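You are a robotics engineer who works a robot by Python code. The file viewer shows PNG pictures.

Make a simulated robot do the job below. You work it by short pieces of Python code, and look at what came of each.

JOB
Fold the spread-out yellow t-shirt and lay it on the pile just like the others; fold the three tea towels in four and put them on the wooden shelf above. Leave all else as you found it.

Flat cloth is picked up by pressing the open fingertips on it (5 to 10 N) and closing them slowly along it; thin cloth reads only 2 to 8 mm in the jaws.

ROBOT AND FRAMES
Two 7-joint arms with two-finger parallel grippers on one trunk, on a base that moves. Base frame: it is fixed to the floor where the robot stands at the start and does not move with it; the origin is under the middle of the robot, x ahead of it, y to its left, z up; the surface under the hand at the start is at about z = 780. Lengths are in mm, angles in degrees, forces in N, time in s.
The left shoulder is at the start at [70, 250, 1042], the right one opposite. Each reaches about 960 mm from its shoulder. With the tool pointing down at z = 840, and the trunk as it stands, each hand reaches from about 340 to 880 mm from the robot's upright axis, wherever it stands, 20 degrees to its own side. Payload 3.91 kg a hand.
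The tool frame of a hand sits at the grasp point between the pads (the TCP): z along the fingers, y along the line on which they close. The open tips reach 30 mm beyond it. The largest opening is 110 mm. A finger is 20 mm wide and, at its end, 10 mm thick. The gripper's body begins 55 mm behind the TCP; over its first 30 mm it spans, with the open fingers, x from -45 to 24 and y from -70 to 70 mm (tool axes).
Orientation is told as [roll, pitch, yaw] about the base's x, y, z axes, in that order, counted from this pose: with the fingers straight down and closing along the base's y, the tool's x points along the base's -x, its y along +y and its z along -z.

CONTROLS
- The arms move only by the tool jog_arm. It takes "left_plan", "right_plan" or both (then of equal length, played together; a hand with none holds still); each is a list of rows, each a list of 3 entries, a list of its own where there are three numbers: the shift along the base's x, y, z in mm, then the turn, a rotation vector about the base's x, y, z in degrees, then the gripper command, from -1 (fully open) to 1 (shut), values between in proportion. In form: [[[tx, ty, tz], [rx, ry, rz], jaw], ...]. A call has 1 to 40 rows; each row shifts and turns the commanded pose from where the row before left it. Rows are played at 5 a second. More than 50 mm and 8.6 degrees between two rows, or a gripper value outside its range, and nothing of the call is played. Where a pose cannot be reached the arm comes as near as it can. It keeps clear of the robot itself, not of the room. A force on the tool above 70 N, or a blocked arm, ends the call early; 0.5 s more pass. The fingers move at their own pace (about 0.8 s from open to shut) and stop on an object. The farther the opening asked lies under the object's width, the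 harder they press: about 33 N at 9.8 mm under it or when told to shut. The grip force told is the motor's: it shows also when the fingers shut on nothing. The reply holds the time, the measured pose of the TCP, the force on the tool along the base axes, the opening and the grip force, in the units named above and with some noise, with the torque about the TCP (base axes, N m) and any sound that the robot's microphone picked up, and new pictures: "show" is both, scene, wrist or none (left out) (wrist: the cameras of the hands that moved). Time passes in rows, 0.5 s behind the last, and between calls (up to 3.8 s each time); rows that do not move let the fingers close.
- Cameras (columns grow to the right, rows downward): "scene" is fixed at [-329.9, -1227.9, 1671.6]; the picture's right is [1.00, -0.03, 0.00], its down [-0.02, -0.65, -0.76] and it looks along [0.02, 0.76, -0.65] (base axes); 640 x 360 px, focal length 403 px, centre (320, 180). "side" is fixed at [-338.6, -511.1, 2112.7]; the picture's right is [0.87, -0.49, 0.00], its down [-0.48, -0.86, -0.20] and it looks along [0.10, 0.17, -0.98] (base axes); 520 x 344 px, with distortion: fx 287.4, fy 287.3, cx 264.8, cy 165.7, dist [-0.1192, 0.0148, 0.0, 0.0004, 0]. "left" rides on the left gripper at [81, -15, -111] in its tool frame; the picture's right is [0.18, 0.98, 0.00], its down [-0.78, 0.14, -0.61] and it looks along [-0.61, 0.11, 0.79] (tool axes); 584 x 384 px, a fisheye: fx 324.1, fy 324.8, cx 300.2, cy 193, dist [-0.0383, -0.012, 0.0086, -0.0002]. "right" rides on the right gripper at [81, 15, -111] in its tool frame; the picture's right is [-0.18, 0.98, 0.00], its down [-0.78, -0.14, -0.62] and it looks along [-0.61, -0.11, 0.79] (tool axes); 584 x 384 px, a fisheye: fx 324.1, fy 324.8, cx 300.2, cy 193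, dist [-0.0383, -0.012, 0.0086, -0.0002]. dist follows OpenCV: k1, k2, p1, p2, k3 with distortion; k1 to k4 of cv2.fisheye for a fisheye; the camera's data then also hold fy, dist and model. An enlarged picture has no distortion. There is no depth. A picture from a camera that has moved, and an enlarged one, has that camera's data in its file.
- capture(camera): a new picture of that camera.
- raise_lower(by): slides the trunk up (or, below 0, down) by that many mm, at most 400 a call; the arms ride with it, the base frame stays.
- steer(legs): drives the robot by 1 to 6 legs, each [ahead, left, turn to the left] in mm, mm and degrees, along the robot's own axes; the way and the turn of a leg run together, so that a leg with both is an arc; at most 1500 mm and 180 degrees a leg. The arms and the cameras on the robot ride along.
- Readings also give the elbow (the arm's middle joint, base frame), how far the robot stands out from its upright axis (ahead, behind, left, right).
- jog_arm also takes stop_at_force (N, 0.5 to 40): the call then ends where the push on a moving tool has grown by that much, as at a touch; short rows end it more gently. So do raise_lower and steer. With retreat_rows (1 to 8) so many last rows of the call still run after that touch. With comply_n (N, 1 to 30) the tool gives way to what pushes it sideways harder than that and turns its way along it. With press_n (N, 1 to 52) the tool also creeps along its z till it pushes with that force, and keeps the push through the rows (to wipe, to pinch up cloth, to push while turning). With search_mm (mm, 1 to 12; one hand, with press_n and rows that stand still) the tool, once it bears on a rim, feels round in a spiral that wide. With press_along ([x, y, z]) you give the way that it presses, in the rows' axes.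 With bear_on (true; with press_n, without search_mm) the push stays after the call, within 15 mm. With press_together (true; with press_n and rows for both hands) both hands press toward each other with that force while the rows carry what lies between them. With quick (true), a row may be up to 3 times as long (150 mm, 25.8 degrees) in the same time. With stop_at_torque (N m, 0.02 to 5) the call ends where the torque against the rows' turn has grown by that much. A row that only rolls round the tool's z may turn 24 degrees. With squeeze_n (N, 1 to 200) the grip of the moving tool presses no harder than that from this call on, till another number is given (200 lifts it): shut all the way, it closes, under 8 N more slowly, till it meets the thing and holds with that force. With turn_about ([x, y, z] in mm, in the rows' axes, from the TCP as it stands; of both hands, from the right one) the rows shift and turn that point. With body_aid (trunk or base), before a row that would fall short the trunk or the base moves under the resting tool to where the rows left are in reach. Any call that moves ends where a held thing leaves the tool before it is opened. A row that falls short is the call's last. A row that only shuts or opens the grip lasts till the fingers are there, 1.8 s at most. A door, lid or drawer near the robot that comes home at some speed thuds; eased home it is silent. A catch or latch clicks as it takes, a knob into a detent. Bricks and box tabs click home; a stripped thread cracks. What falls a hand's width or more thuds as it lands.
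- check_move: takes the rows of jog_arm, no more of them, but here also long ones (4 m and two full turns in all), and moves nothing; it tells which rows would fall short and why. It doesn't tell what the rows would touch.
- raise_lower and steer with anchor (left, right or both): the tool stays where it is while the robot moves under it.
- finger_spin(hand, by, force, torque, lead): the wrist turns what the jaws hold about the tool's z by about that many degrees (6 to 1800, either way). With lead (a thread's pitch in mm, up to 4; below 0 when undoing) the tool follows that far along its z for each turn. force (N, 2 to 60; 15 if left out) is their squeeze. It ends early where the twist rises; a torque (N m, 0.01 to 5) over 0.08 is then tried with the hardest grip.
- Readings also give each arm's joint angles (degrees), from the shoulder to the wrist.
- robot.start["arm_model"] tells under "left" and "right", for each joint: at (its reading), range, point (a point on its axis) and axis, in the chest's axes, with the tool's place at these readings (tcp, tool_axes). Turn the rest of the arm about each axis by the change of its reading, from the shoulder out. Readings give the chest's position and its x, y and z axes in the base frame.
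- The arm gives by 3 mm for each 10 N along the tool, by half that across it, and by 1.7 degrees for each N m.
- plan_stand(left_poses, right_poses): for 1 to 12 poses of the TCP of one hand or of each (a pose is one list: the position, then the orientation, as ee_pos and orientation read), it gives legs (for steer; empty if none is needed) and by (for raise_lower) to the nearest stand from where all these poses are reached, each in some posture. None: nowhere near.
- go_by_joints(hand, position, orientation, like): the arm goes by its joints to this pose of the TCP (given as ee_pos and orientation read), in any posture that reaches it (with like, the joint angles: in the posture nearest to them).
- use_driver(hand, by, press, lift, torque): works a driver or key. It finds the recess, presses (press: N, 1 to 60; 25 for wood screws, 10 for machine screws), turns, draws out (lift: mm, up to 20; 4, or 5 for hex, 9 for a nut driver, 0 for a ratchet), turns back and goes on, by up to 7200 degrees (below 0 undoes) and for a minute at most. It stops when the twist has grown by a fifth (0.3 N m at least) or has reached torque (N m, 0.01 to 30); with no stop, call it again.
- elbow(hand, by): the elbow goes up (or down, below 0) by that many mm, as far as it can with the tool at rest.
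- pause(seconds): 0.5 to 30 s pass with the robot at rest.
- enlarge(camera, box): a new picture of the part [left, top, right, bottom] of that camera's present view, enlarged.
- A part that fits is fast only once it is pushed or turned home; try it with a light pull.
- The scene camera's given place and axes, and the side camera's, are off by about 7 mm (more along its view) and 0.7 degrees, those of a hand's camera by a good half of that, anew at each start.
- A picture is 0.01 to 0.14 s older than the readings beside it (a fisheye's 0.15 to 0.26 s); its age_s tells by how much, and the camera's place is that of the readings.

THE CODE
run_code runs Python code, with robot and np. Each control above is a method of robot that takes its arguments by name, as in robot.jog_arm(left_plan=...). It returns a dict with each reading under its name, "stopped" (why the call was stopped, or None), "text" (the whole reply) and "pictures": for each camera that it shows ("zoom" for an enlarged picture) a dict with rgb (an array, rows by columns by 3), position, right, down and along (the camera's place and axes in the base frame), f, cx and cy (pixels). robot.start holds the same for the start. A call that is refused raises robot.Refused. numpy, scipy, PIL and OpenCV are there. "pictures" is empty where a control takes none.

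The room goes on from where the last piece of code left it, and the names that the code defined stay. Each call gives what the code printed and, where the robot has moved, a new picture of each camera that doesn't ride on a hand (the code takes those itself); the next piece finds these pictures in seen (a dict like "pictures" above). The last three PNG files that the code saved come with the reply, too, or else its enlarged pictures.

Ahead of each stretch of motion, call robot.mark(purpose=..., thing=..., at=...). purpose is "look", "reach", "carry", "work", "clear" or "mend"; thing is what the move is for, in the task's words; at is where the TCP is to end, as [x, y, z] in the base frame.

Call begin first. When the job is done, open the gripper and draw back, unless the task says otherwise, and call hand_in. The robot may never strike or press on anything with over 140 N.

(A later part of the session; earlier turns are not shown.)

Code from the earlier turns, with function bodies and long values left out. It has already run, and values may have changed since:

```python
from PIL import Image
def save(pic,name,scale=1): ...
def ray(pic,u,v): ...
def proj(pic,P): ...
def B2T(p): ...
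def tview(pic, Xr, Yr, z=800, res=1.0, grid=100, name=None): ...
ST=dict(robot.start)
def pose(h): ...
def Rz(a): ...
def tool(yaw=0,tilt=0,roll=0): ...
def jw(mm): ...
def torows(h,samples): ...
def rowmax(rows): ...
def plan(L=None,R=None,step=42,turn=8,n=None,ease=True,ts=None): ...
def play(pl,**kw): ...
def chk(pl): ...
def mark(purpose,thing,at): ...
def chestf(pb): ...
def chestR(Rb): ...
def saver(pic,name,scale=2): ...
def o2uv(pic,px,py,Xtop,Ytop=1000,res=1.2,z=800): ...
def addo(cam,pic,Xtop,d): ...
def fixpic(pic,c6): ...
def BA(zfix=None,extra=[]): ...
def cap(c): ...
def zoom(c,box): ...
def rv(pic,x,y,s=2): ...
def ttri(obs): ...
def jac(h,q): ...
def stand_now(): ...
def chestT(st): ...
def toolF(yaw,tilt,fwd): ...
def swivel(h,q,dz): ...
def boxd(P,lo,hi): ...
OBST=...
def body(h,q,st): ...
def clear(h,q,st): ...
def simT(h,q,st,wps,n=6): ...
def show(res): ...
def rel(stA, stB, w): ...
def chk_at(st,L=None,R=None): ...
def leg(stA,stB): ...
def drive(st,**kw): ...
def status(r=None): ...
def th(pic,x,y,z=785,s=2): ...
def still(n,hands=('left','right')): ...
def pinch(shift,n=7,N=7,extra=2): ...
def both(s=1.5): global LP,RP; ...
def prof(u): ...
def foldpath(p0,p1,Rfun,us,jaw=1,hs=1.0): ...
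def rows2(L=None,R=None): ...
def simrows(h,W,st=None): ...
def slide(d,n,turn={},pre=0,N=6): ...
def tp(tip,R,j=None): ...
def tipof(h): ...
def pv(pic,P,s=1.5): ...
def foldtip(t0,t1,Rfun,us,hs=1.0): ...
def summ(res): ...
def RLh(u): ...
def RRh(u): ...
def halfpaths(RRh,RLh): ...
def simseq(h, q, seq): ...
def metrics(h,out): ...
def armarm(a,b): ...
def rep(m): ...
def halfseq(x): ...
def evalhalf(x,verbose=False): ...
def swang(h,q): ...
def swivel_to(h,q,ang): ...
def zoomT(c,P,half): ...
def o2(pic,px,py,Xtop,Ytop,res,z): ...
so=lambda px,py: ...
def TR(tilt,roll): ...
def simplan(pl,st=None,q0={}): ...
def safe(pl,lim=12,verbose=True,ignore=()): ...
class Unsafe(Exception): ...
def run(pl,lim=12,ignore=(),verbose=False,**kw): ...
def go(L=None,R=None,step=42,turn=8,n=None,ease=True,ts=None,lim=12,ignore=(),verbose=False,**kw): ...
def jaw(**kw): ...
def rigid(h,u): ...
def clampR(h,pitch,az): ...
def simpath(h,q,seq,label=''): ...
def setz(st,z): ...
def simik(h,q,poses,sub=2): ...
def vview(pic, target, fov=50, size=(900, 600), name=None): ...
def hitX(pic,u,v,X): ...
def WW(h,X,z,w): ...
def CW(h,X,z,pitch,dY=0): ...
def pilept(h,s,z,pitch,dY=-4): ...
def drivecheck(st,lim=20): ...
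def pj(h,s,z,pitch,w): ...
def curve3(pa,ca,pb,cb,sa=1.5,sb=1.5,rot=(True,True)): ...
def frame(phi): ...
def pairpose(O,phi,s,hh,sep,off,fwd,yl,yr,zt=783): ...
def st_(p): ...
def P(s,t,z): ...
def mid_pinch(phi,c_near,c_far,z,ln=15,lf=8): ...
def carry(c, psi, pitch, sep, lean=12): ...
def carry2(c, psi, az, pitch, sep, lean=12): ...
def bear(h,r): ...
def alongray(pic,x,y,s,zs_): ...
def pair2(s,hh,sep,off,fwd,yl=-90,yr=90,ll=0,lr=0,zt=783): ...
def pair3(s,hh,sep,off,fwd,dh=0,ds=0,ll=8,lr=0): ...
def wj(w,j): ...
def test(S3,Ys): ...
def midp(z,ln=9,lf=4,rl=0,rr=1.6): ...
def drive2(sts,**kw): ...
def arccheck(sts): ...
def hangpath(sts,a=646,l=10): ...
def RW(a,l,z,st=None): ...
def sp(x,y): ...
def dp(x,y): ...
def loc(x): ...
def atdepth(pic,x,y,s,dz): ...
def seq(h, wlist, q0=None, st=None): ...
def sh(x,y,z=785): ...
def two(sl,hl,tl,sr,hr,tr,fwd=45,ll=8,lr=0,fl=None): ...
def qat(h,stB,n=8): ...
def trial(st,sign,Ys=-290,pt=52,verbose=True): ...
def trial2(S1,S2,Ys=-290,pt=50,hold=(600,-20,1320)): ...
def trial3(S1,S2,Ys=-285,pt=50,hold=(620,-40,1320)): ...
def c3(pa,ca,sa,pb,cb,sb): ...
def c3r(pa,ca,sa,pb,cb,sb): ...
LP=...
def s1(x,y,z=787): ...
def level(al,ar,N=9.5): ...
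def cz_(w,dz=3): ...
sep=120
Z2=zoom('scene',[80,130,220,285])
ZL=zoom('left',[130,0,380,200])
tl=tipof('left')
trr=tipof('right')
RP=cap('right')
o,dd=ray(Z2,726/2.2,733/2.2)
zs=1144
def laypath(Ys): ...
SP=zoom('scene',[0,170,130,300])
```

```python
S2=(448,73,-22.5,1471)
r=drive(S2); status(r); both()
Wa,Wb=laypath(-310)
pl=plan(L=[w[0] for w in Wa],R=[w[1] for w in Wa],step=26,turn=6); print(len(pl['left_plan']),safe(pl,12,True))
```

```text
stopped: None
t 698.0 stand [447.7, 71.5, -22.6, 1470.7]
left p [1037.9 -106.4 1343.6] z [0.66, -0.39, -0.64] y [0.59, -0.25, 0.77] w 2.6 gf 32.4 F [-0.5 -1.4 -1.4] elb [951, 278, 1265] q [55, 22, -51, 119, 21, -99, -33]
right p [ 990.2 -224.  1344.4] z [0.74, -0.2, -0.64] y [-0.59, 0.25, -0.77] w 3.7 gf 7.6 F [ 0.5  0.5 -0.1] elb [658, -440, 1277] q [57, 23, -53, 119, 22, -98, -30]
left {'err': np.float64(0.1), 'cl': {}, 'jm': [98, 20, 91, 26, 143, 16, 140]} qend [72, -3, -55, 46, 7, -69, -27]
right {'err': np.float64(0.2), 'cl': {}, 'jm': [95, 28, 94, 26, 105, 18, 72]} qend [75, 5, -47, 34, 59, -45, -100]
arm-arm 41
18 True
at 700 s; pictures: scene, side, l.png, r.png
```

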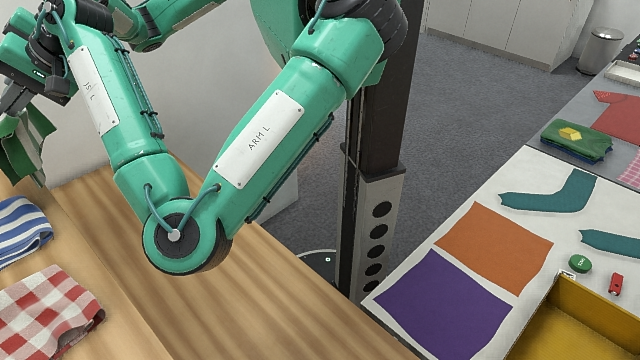

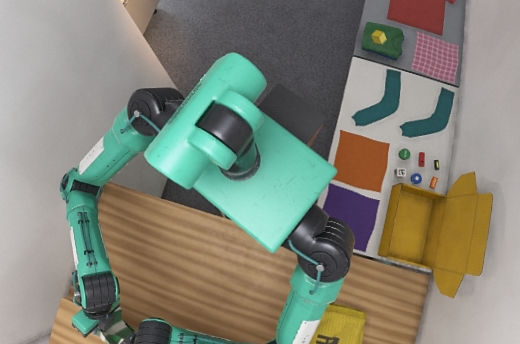

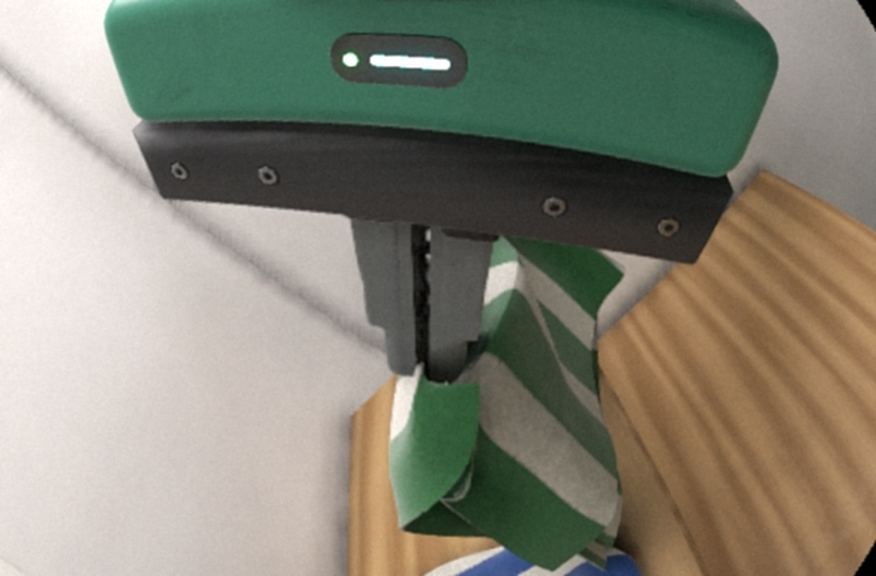

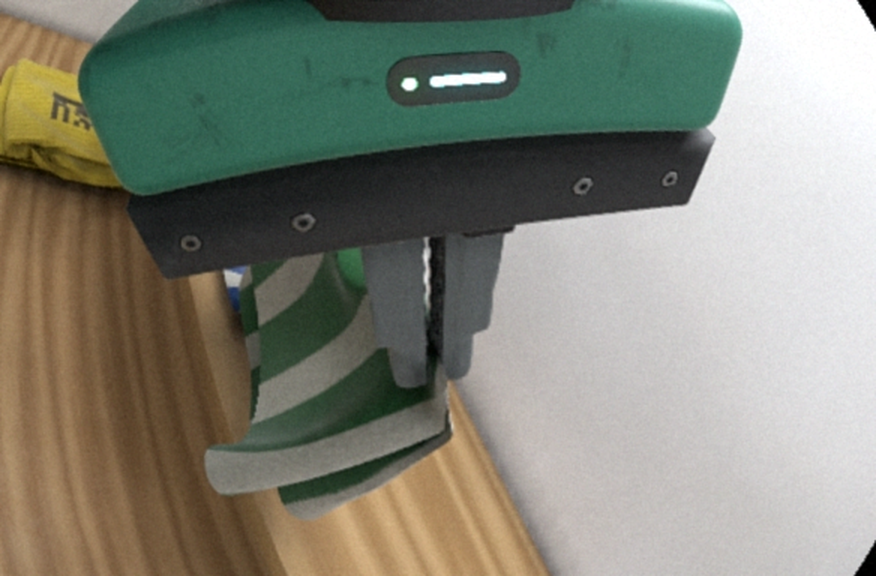

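```python
Ys=-310
Wa=[carry([1085,Ys+30,zs+183],-13,52,sep,6),carry([1215,Ys,zs+170],-3,54,sep,6),carry([1314,Ys,zs+148],0,54,sep,6)]
r=go(L=[w[0] for w in Wa],R=[w[1] for w in Wa],step=28,turn=6,verbose=True); status(r); both()
```

```text
left {'err': np.float64(0.1), 'cl': {}, 'jm': [98, 20, 90, 26, 143, 15, 140]} qend [72, -3, -55, 46, 7, -70, -27]
right {'err': np.float64(0.2), 'cl': {}, 'jm': [95, 29, 94, 26, 105, 18, 73]} qend [75, 6, -48, 36, 59, -45, -99]
arm-arm 41
stopped: None
t 705.0 stand [447.5, 71.7, -22.5, 1470.8]
left p [1289.4 -246.7 1309.7] z [0.8, -0.11, -0.59] y [0.59, -0.0, 0.81] w 2.6 gf 31.8 F [-1.5 -1.7 -1.9] elb [948, 93, 1360] q [72, -3, -54, 47, 6, -70, -28]
right p [1289.3 -373.  1309.1] z [0.8, 0.1, -0.59] y [-0.59, 0.0, -0.81] w 3.7 gf 8.3 F [ 0.8  1.2 -0.8] elb [763, -363, 1378] q [74, 6, -47, 37, 58, -46, -98]
at 705 s; pictures: scene, side, l.png, r.png
```

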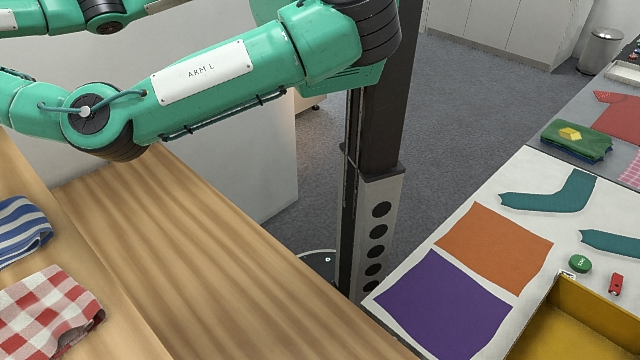

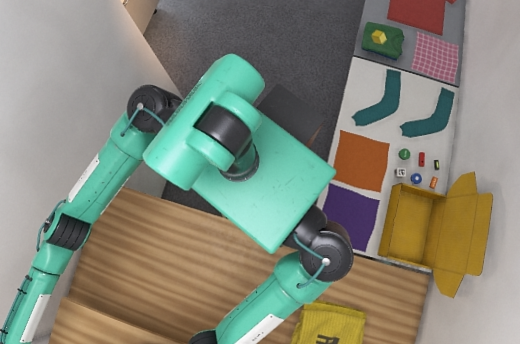

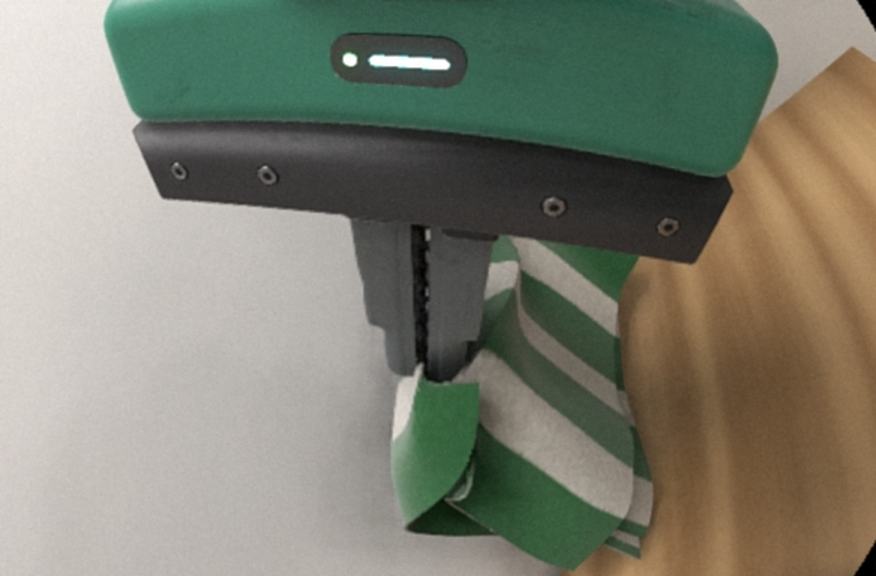

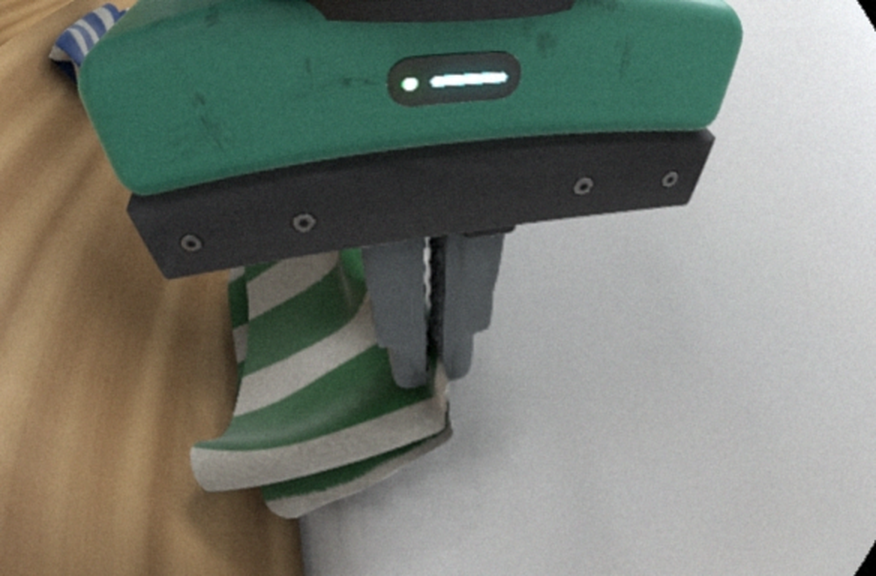

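```python
Wb=[carry([1297,Ys,zs+125],0,53,sep+1,6),carry([1250,Ys,zs+107],0,52,sep+2,6),carry([1194,Ys,zs+78],0,50,sep+2,6),carry([1140,Ys,zs+36],0,47,sep+2,6),carry([1112,Ys,zs+17],0,45,sep+2,6)]
r=go(L=[w[0] for w in Wb],R=[w[1] for w in Wb],step=18,turn=6,verbose=True,ignore=('shelf',)); status(r); both()
Z2=zoom('scene',[0,90,110,220]); save(Z2,'s.png',2.0)
```

```text
left {'err': np.float64(0.3), 'cl': {}, 'jm': [98, 20, 87, 45, 158, 24, 145]} qend [52, 0, -60, 79, 1, -91, -15]
right {'err': np.float64(0.3), 'cl': {}, 'jm': [96, 29, 97, 35, 107, 59, 74]} qend [50, 31, -50, 86, 48, -56, -75]
arm-arm 41
stopped: None
t 709.9 stand [447.5, 71.7, -22.5, 1471.4]
left p [1090.4 -245.7 1182.3] z [0.71, -0.1, -0.7] y [0.7, 0.0, 0.71] w 2.6 gf 32.2 F [-0.7 -1.9 -1. ] elb [899, 134, 1235] q [52, 0, -60, 78, 1, -91, -15]
right p [1091.3 -374.4 1182.7] z [0.71, 0.11, -0.7] y [-0.7, 0.0, -0.71] w 3.7 gf 8.4 F [ 0.2  1.5 -0.3] elb [596, -473, 1256] q [50, 31, -49, 85, 48, -56, -76]
at 710 s; pictures: scene, side, l.png, r.png, s.png
```

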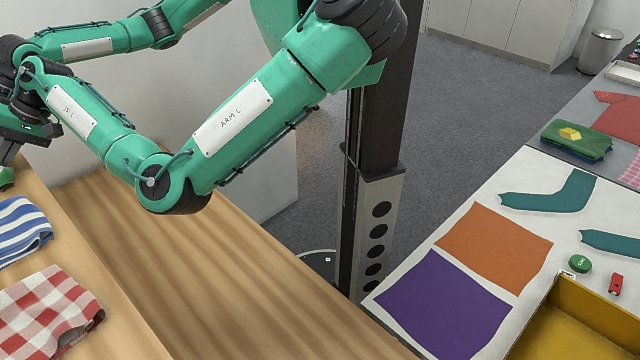

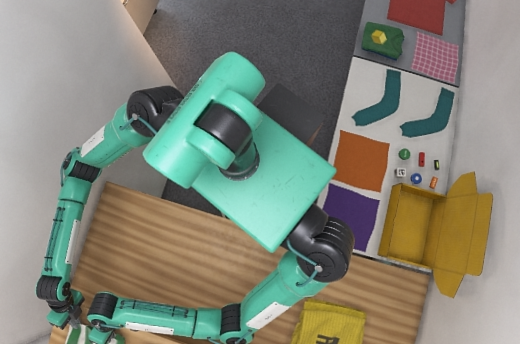

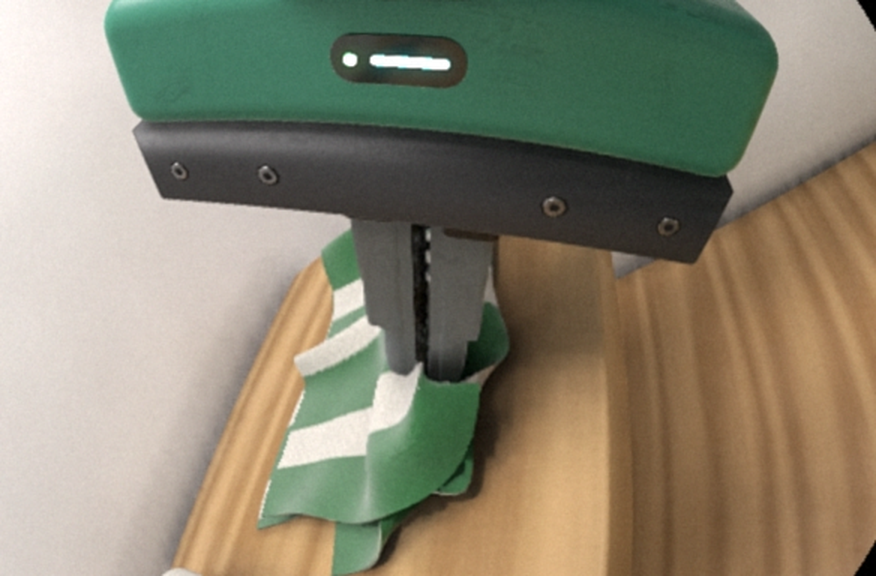

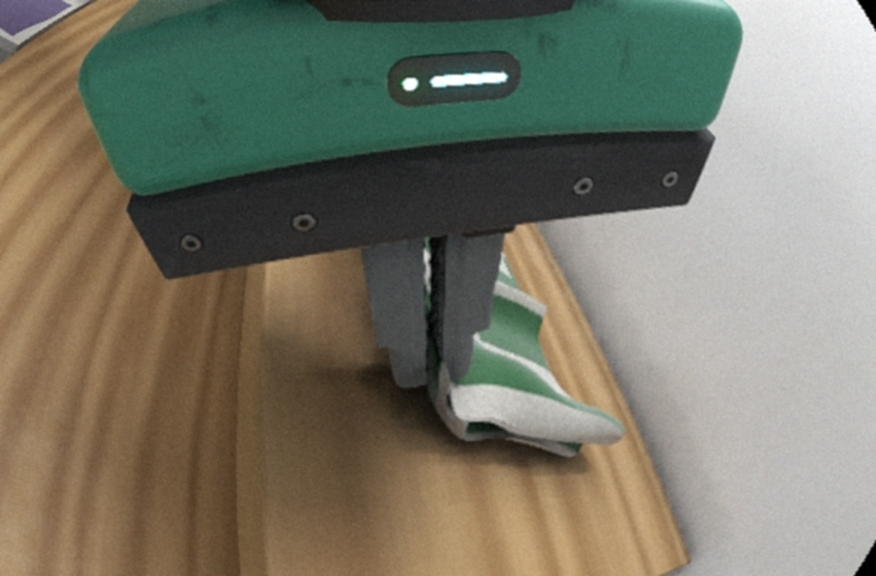

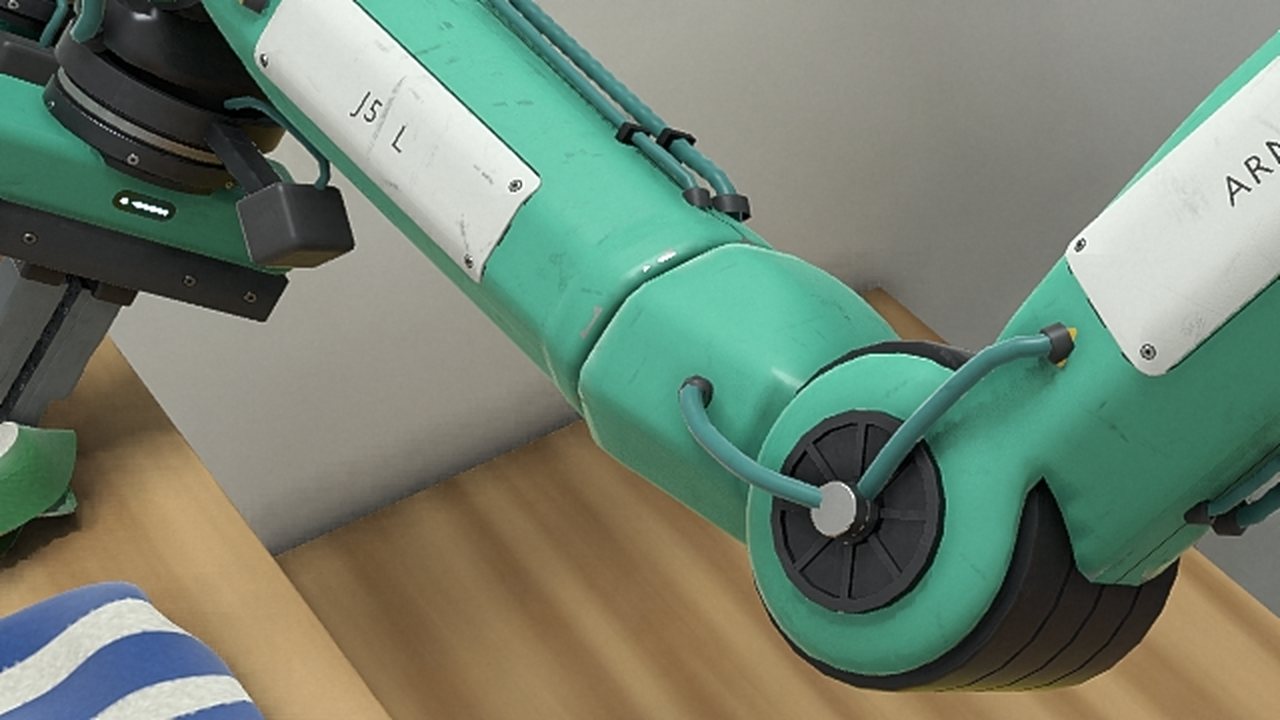

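```python
ZL=zoom('left',[200,0,440,240]); saver(ZL,'z.png',1.6); ZR=zoom('right',[140,40,340,240]); saver(ZR,'z2.png',1.4)
for nm,q,z in [('v0',(258,529),1152),('B',(332,575),1147),('Bside',(335,530),1147),('shelf front',(608,400),1144),('blue',(180,570),1160)]: print(nm,np.round(th(LP,*q,z,1.5)))
for nm,q,z in [('top closed',(622,435),1170),('bot closed',(575,455),1147),('shelf front',(266,400),1144),('shelf corner',(690,561),1144)]: print(nm,np.round(th(RP,*q,z,1.5)))
```

```text
v0 [1214. -190. 1152.]
B [1154. -174. 1147.]
Bside [1160. -192. 1147.]
shelf front [1056. -220. 1144.]
blue [1278. -157. 1160.]
top closed [1250. -380. 1170.]
bot closed [1234. -382. 1147.]
shelf front [1063. -395. 1144.]
shelf corner [1380. -457. 1144.]
at 710 s; pictures: z.png, z2.png
```

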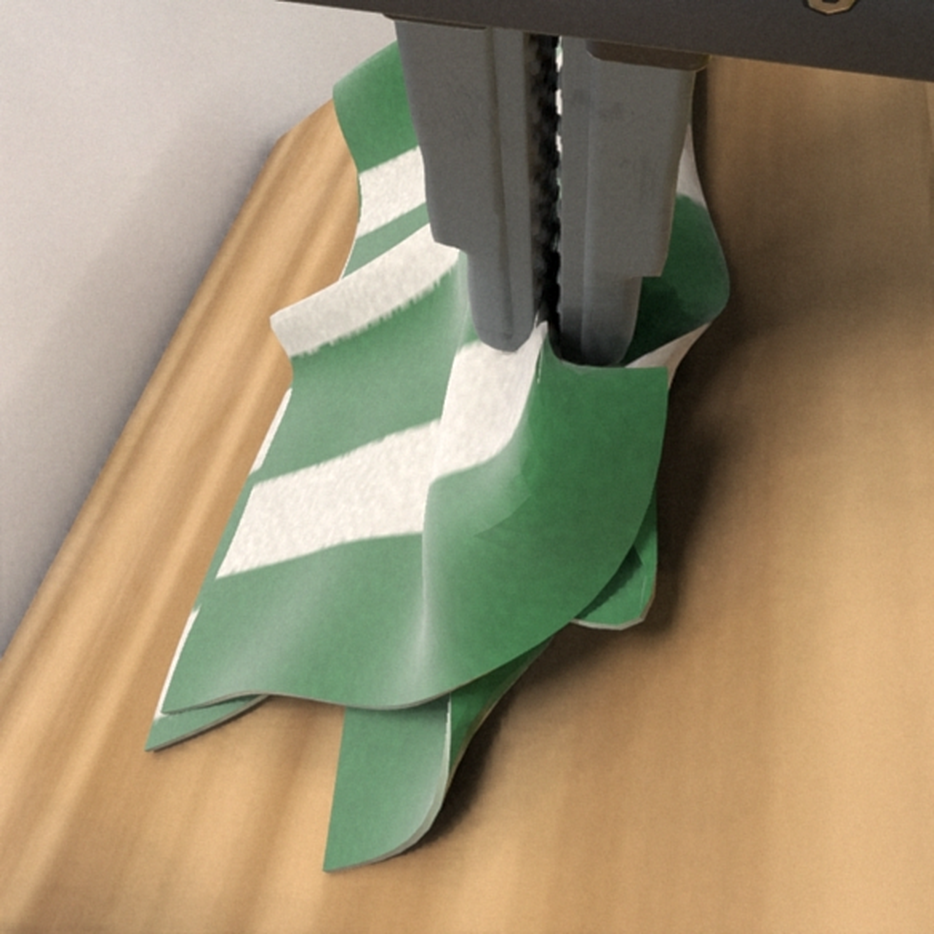

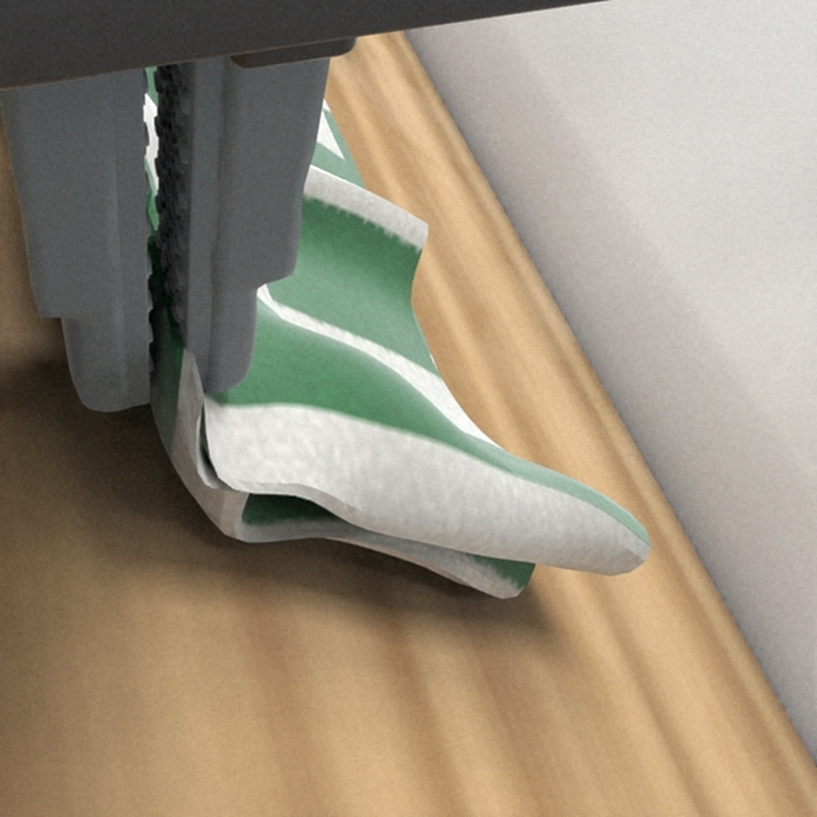

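```python
def rel_(h):
    p,R_=pose(h); up=R_[:,1]*np.sign(R_[2,1]); z=R_[:,2]
    return [(p+up*9,R_,jw(30)),(p+up*10-z*42,R_,jw(34)),(p+up*22-z*75+[0,0,45],R_,jw(40))]
Lw=rel_('left'); Rw=rel_('right')
mark('clear','green striped tea towel',Rw[-1][0])
r=go(L=Lw,R=Rw,n=11,ts=[0.3,0.68,1.0],ease=False,verbose=True,ignore=('shelf',)); status(r); both()
Z2=zoom('side',[45,290,125,344]); save(Z2,'s.png',2.0)
```

```text
left {'err': np.float64(0.2), 'cl': {}, 'jm': [112, 22, 87, 55, 159, 9, 154]} qend [58, -1, -56, 89, 5, -106, -18]
right {'err': np.float64(0.2), 'cl': {}, 'jm': [114, 53, 98, 48, 110, 47, 96]} qend [56, 37, -45, 96, 54, -68, -72]
arm-arm 45
stopped: None
t 712.6 stand [447.5, 71.7, -22.5, 1470.3]
left p [1053.2 -237.8 1295.1] z [0.7, -0.11, -0.7] y [0.71, 0.0, 0.71] w 39.6 gf 0.1 F [-1.  -0.9 -1.5] elb [917, 119, 1269] q [58, -1, -56, 89, 5, -105, -18]
right p [1053.2 -381.9 1295.6] z [0.7, 0.11, -0.7] y [-0.71, 0.0, -0.71] w 39.7 gf 0.1 F [ 0.2  0.1 -0.3] elb [587, -505, 1297] q [56, 37, -46, 96, 54, -68, -72]
at 713 s; pictures: scene, side, l.png, r.png, s.png
```

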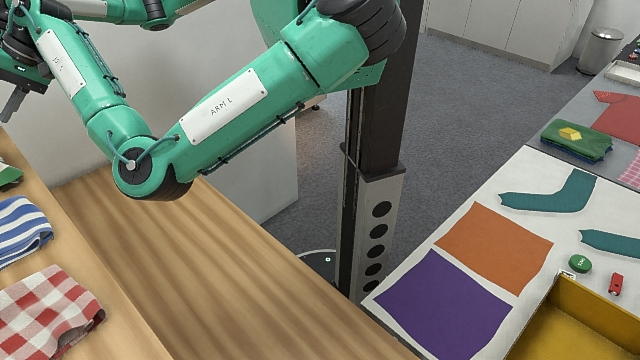

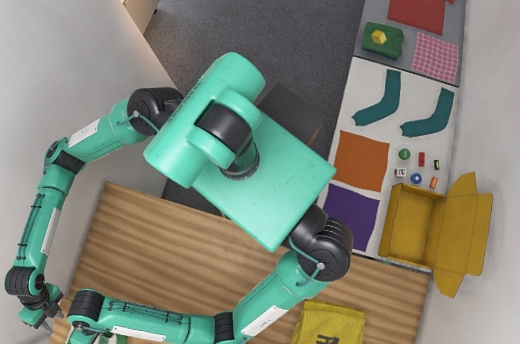

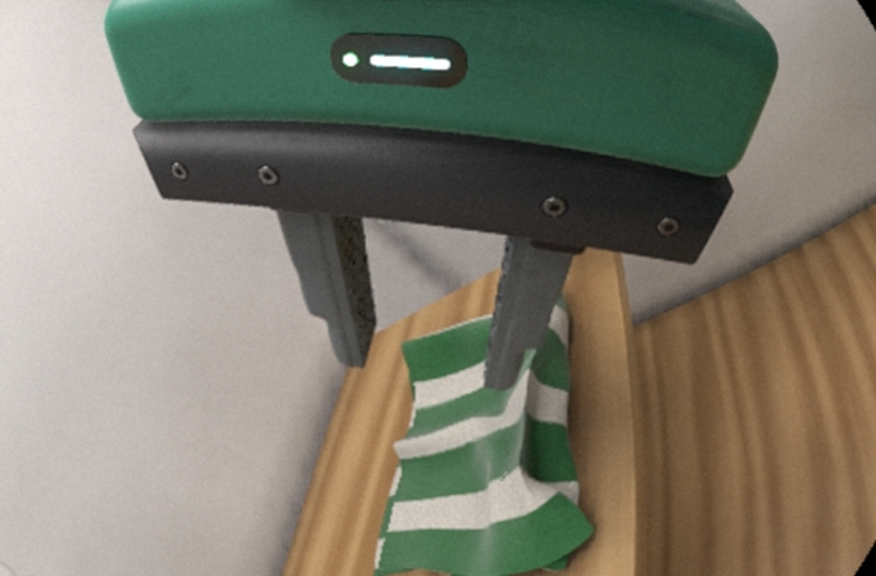

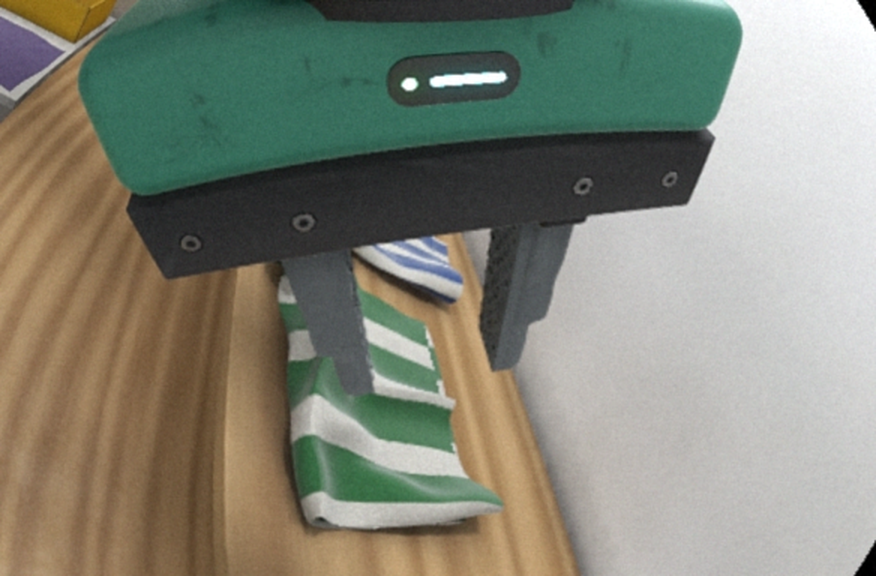

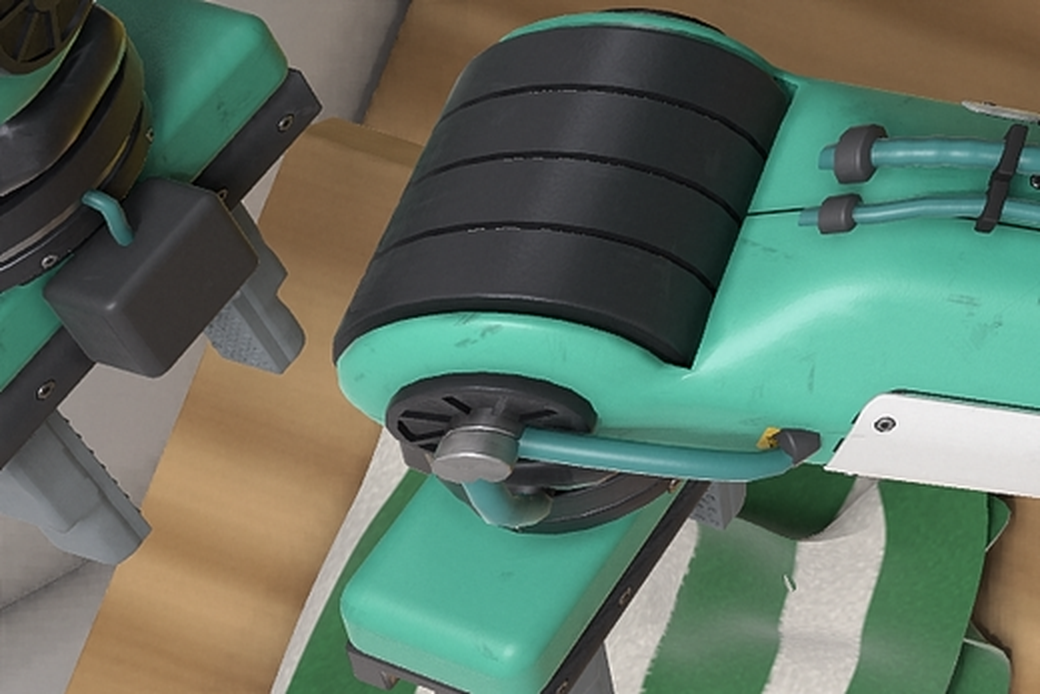

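```python
ZL=zoom('left',[170,0,370,200]); saver(ZL,'z.png',1.6); ZR=zoom('right',[230,15,430,215]); saver(ZR,'z2.png',1.6)
ims=[tview(pp,(1040,1300),(-440,-130),z=1160,res=0.55,grid=50) for pp in(LP,RP)]
im=Image.new('RGB',(ims[0].width*2,ims[0].height)); im.paste(ims[0],(0,0)); im.paste(ims[1],(ims[0].width,0)); im.save('t.png')
```

```text
at 713 s; pictures: z.png, z2.png, t.png
```

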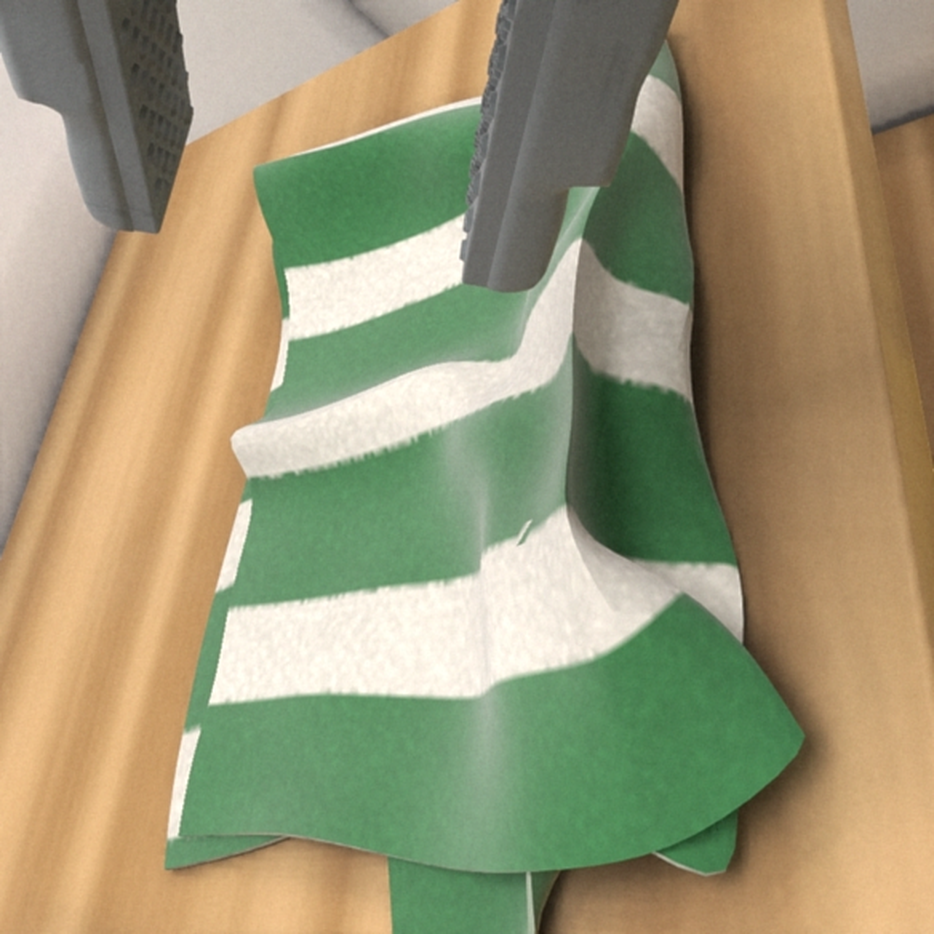

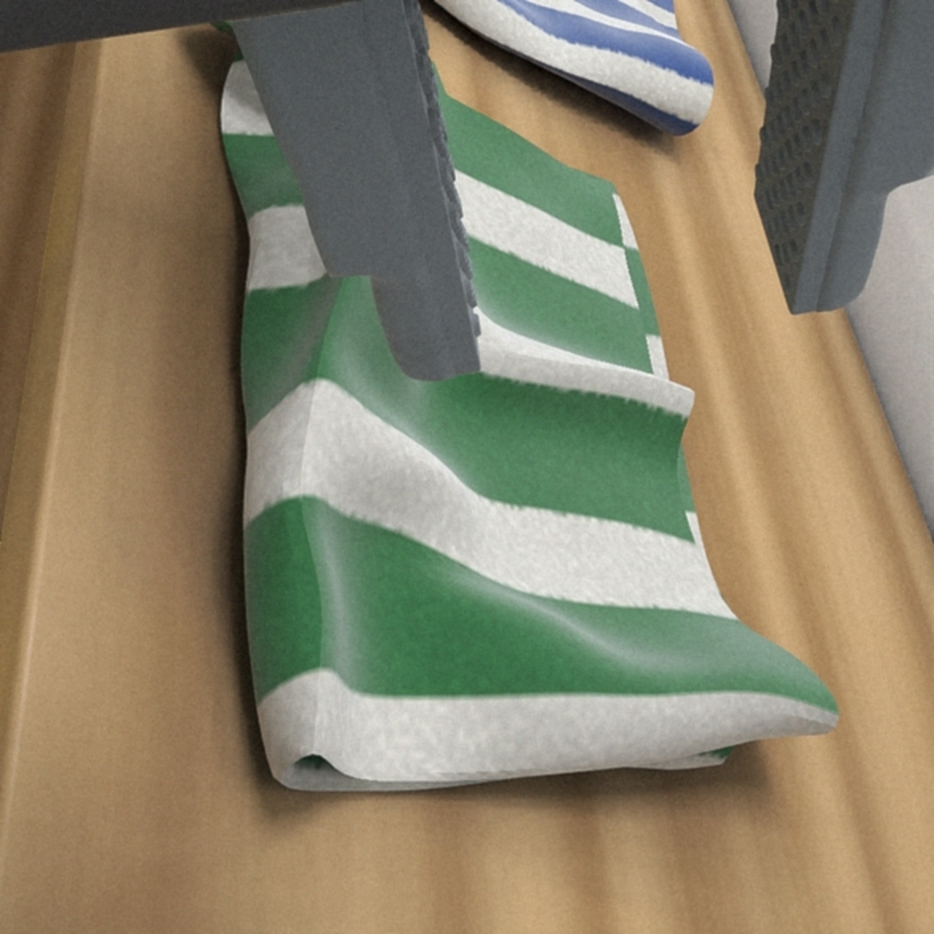

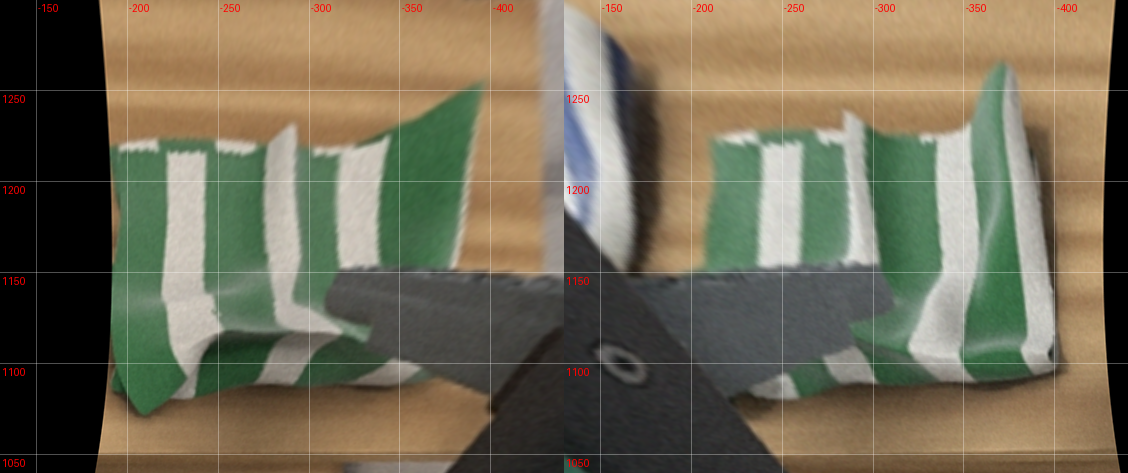

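```python
OBST['green']=([1075,-400,1144],[1240,-198,1172])
RD=tool(-12,40)
Lw=[tp([1095,-205,1255],Rz(-5)@toolF(-45,3,42),jw(15)),tp([1128,-183,1200],RD,1.0)]
pl=plan(L=Lw,step=30,turn=7); print(len(pl['left_plan']))
if safe(pl,12,True):
    mark('mend','green striped tea towel',tp([1205,-185,1147],RD)[0])
    r=play(pl); status(r); both()
    ZL=zoom('left',[150,0,450,260]); saver(ZL,'z.png',1.6)
```

```text
15
left {'err': np.float64(0.2), 'cl': {}, 'jm': [106, 17, 91, 52, 153, 9, 132]} qend [40, -6, -32, 89, -11, -96, 40]
stopped: None
t 715.9 stand [447.5, 71.7, -22.5, 1470.8]
left p [1109.4 -178.3 1222.7] z [0.63, -0.13, -0.77] y [0.21, 0.98, 0.0] w 0.0 gf 24.0 F [-0.8 -0.9 -1.1] elb [835, 126, 1176] q [40, -5, -32, 89, -10, -96, 40]
right p [1053.4 -382.1 1295.2] z [0.7, 0.11, -0.7] y [-0.71, 0.0, -0.71] w 39.7 gf 0.0 F [ 0.1  0.6 -0.9] elb [586, -506, 1297] q [56, 37, -46, 96, 54, -68, -72]
at 716 s; pictures: scene, side, l.png, r.png, z.png
```

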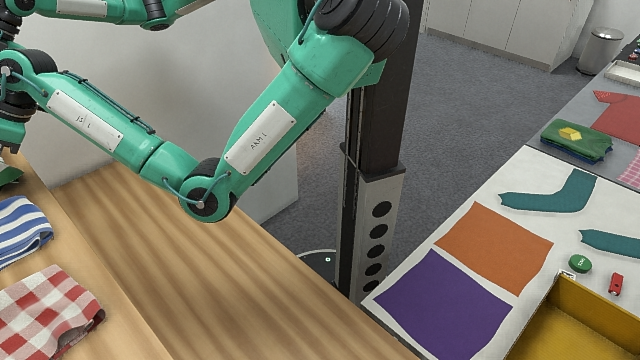

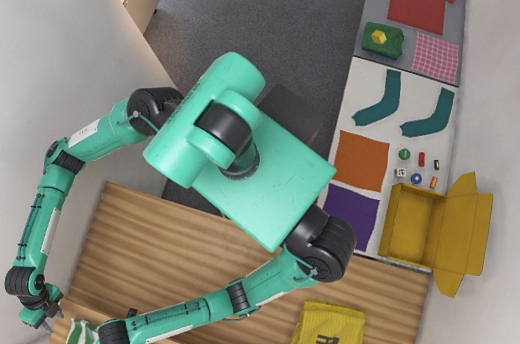

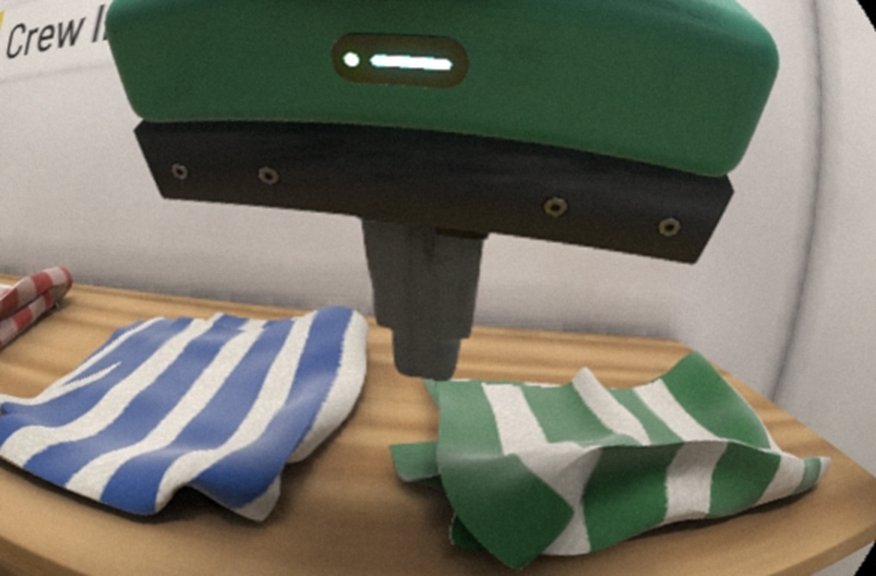

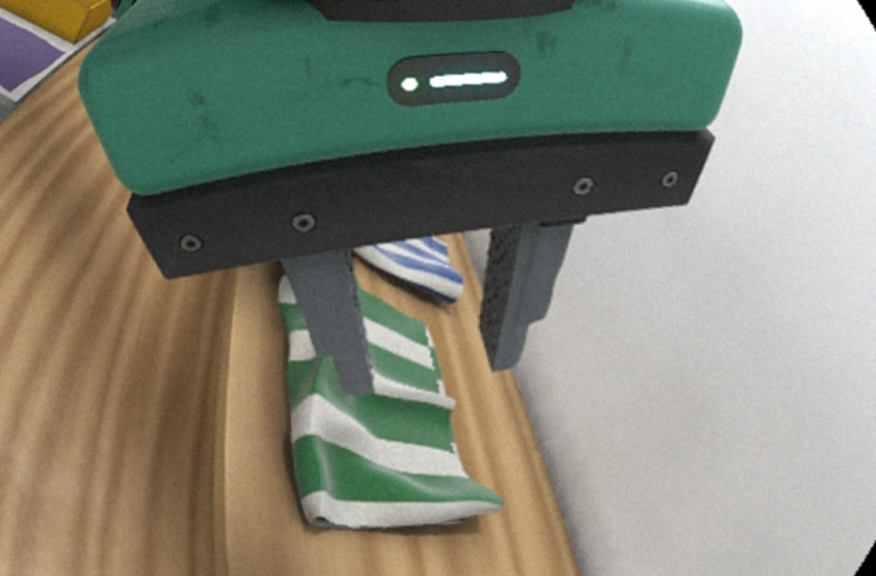

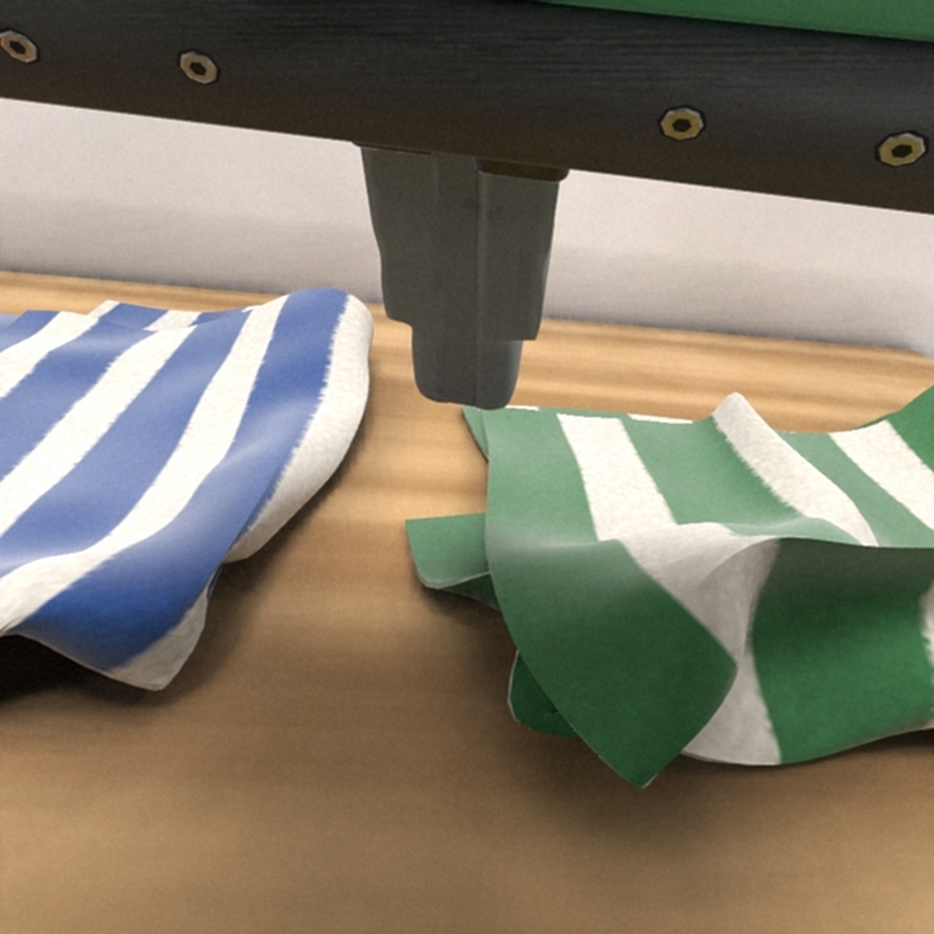

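```python
for z in (1145,1148,1152,1156):
    print(z,[np.round(th(ZL,*q,z,1.6)[:2]).astype(int).tolist() for q in [(407,519),(420,580),(485,514),(462,407),(480,408),(497,607),(160,689),(240,560)]])
Z3=zoom('left',[265,50,365,160]); saver(Z3,'z2.png',1.6)
```

```text
1145 [[1156, -174], [1132, -177], [1161, -194], [1228, -193], [1229, -199], [1124, -193], [1097, -130], [1135, -136]]
1148 [[1151, -173], [1127, -176], [1156, -193], [1222, -192], [1222, -198], [1120, -193], [1094, -131], [1131, -137]]
1152 [[1145, -173], [1122, -176], [1149, -192], [1212, -191], [1213, -197], [1114, -191], [1089, -132], [1125, -138]]
1156 [[1138, -173], [1116, -175], [1142, -191], [1203, -190], [1204, -195], [1109, -190], [1085, -133], [1120, -139]]
at 716 s; pictures: z2.png
```

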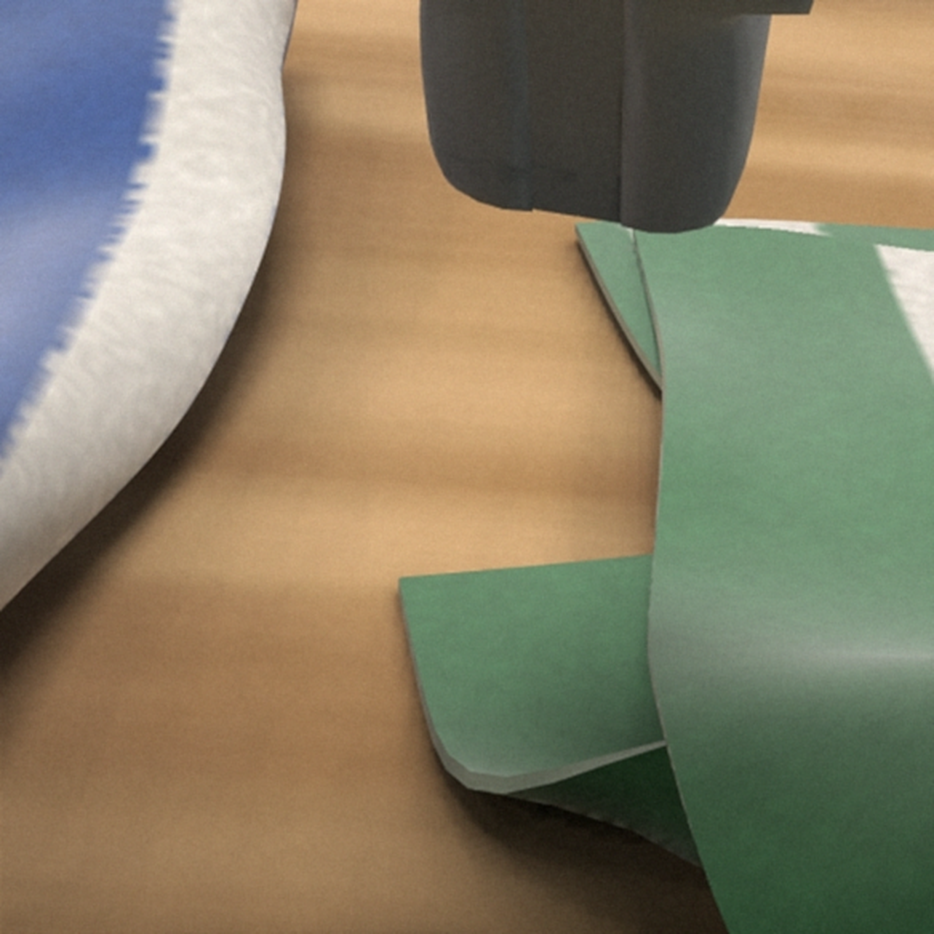

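```python
RD=tool(-3,40)
c0=np.array([1147,-180,1146.]); t0=c0-10*RD[:,0]
pl=plan(L=[tp(t0+[-4,1,22],RD),tp(t0+[0,0,3],RD)],step=20)
chkpl=plan(L=[tp(t0+[0,0,0],RD),tp(t0+[60,0,0],RD)]); print(safe(chkpl,12,True,('green','blue')))
r=run(pl,ignore=('green','blue'),verbose=True)
r=play(still(4,('left',)),press_n=4,press_along=[0,0,-1])
print(tipof('left'),t0,B2T(ST['left_force']))
Z3=zoom('left',[240,70,380,210]); saver(Z3,'z2.png',1.5)
```

```text
left {'err': np.float64(0.1), 'cl': {'shelf': 44, 'blue': 20, 'green': 24}, 'jm': [104, 16, 115, 60, 149, 23, 125]} qend [45, -6, -29, 69, -13, -85, 47]
True
left {'err': np.float64(0.2), 'cl': {'blue': 29, 'green': 42}, 'jm': [106, 16, 115, 56, 148, 19, 124]} qend [40, -7, -32, 80, -16, -91, 48]
[1154.5 -180.7 1148.1] [1154.6 -180.4 1152.4] [-1.3 -1.3  0.4]
at 718 s; pictures: scene, side, z2.png
```

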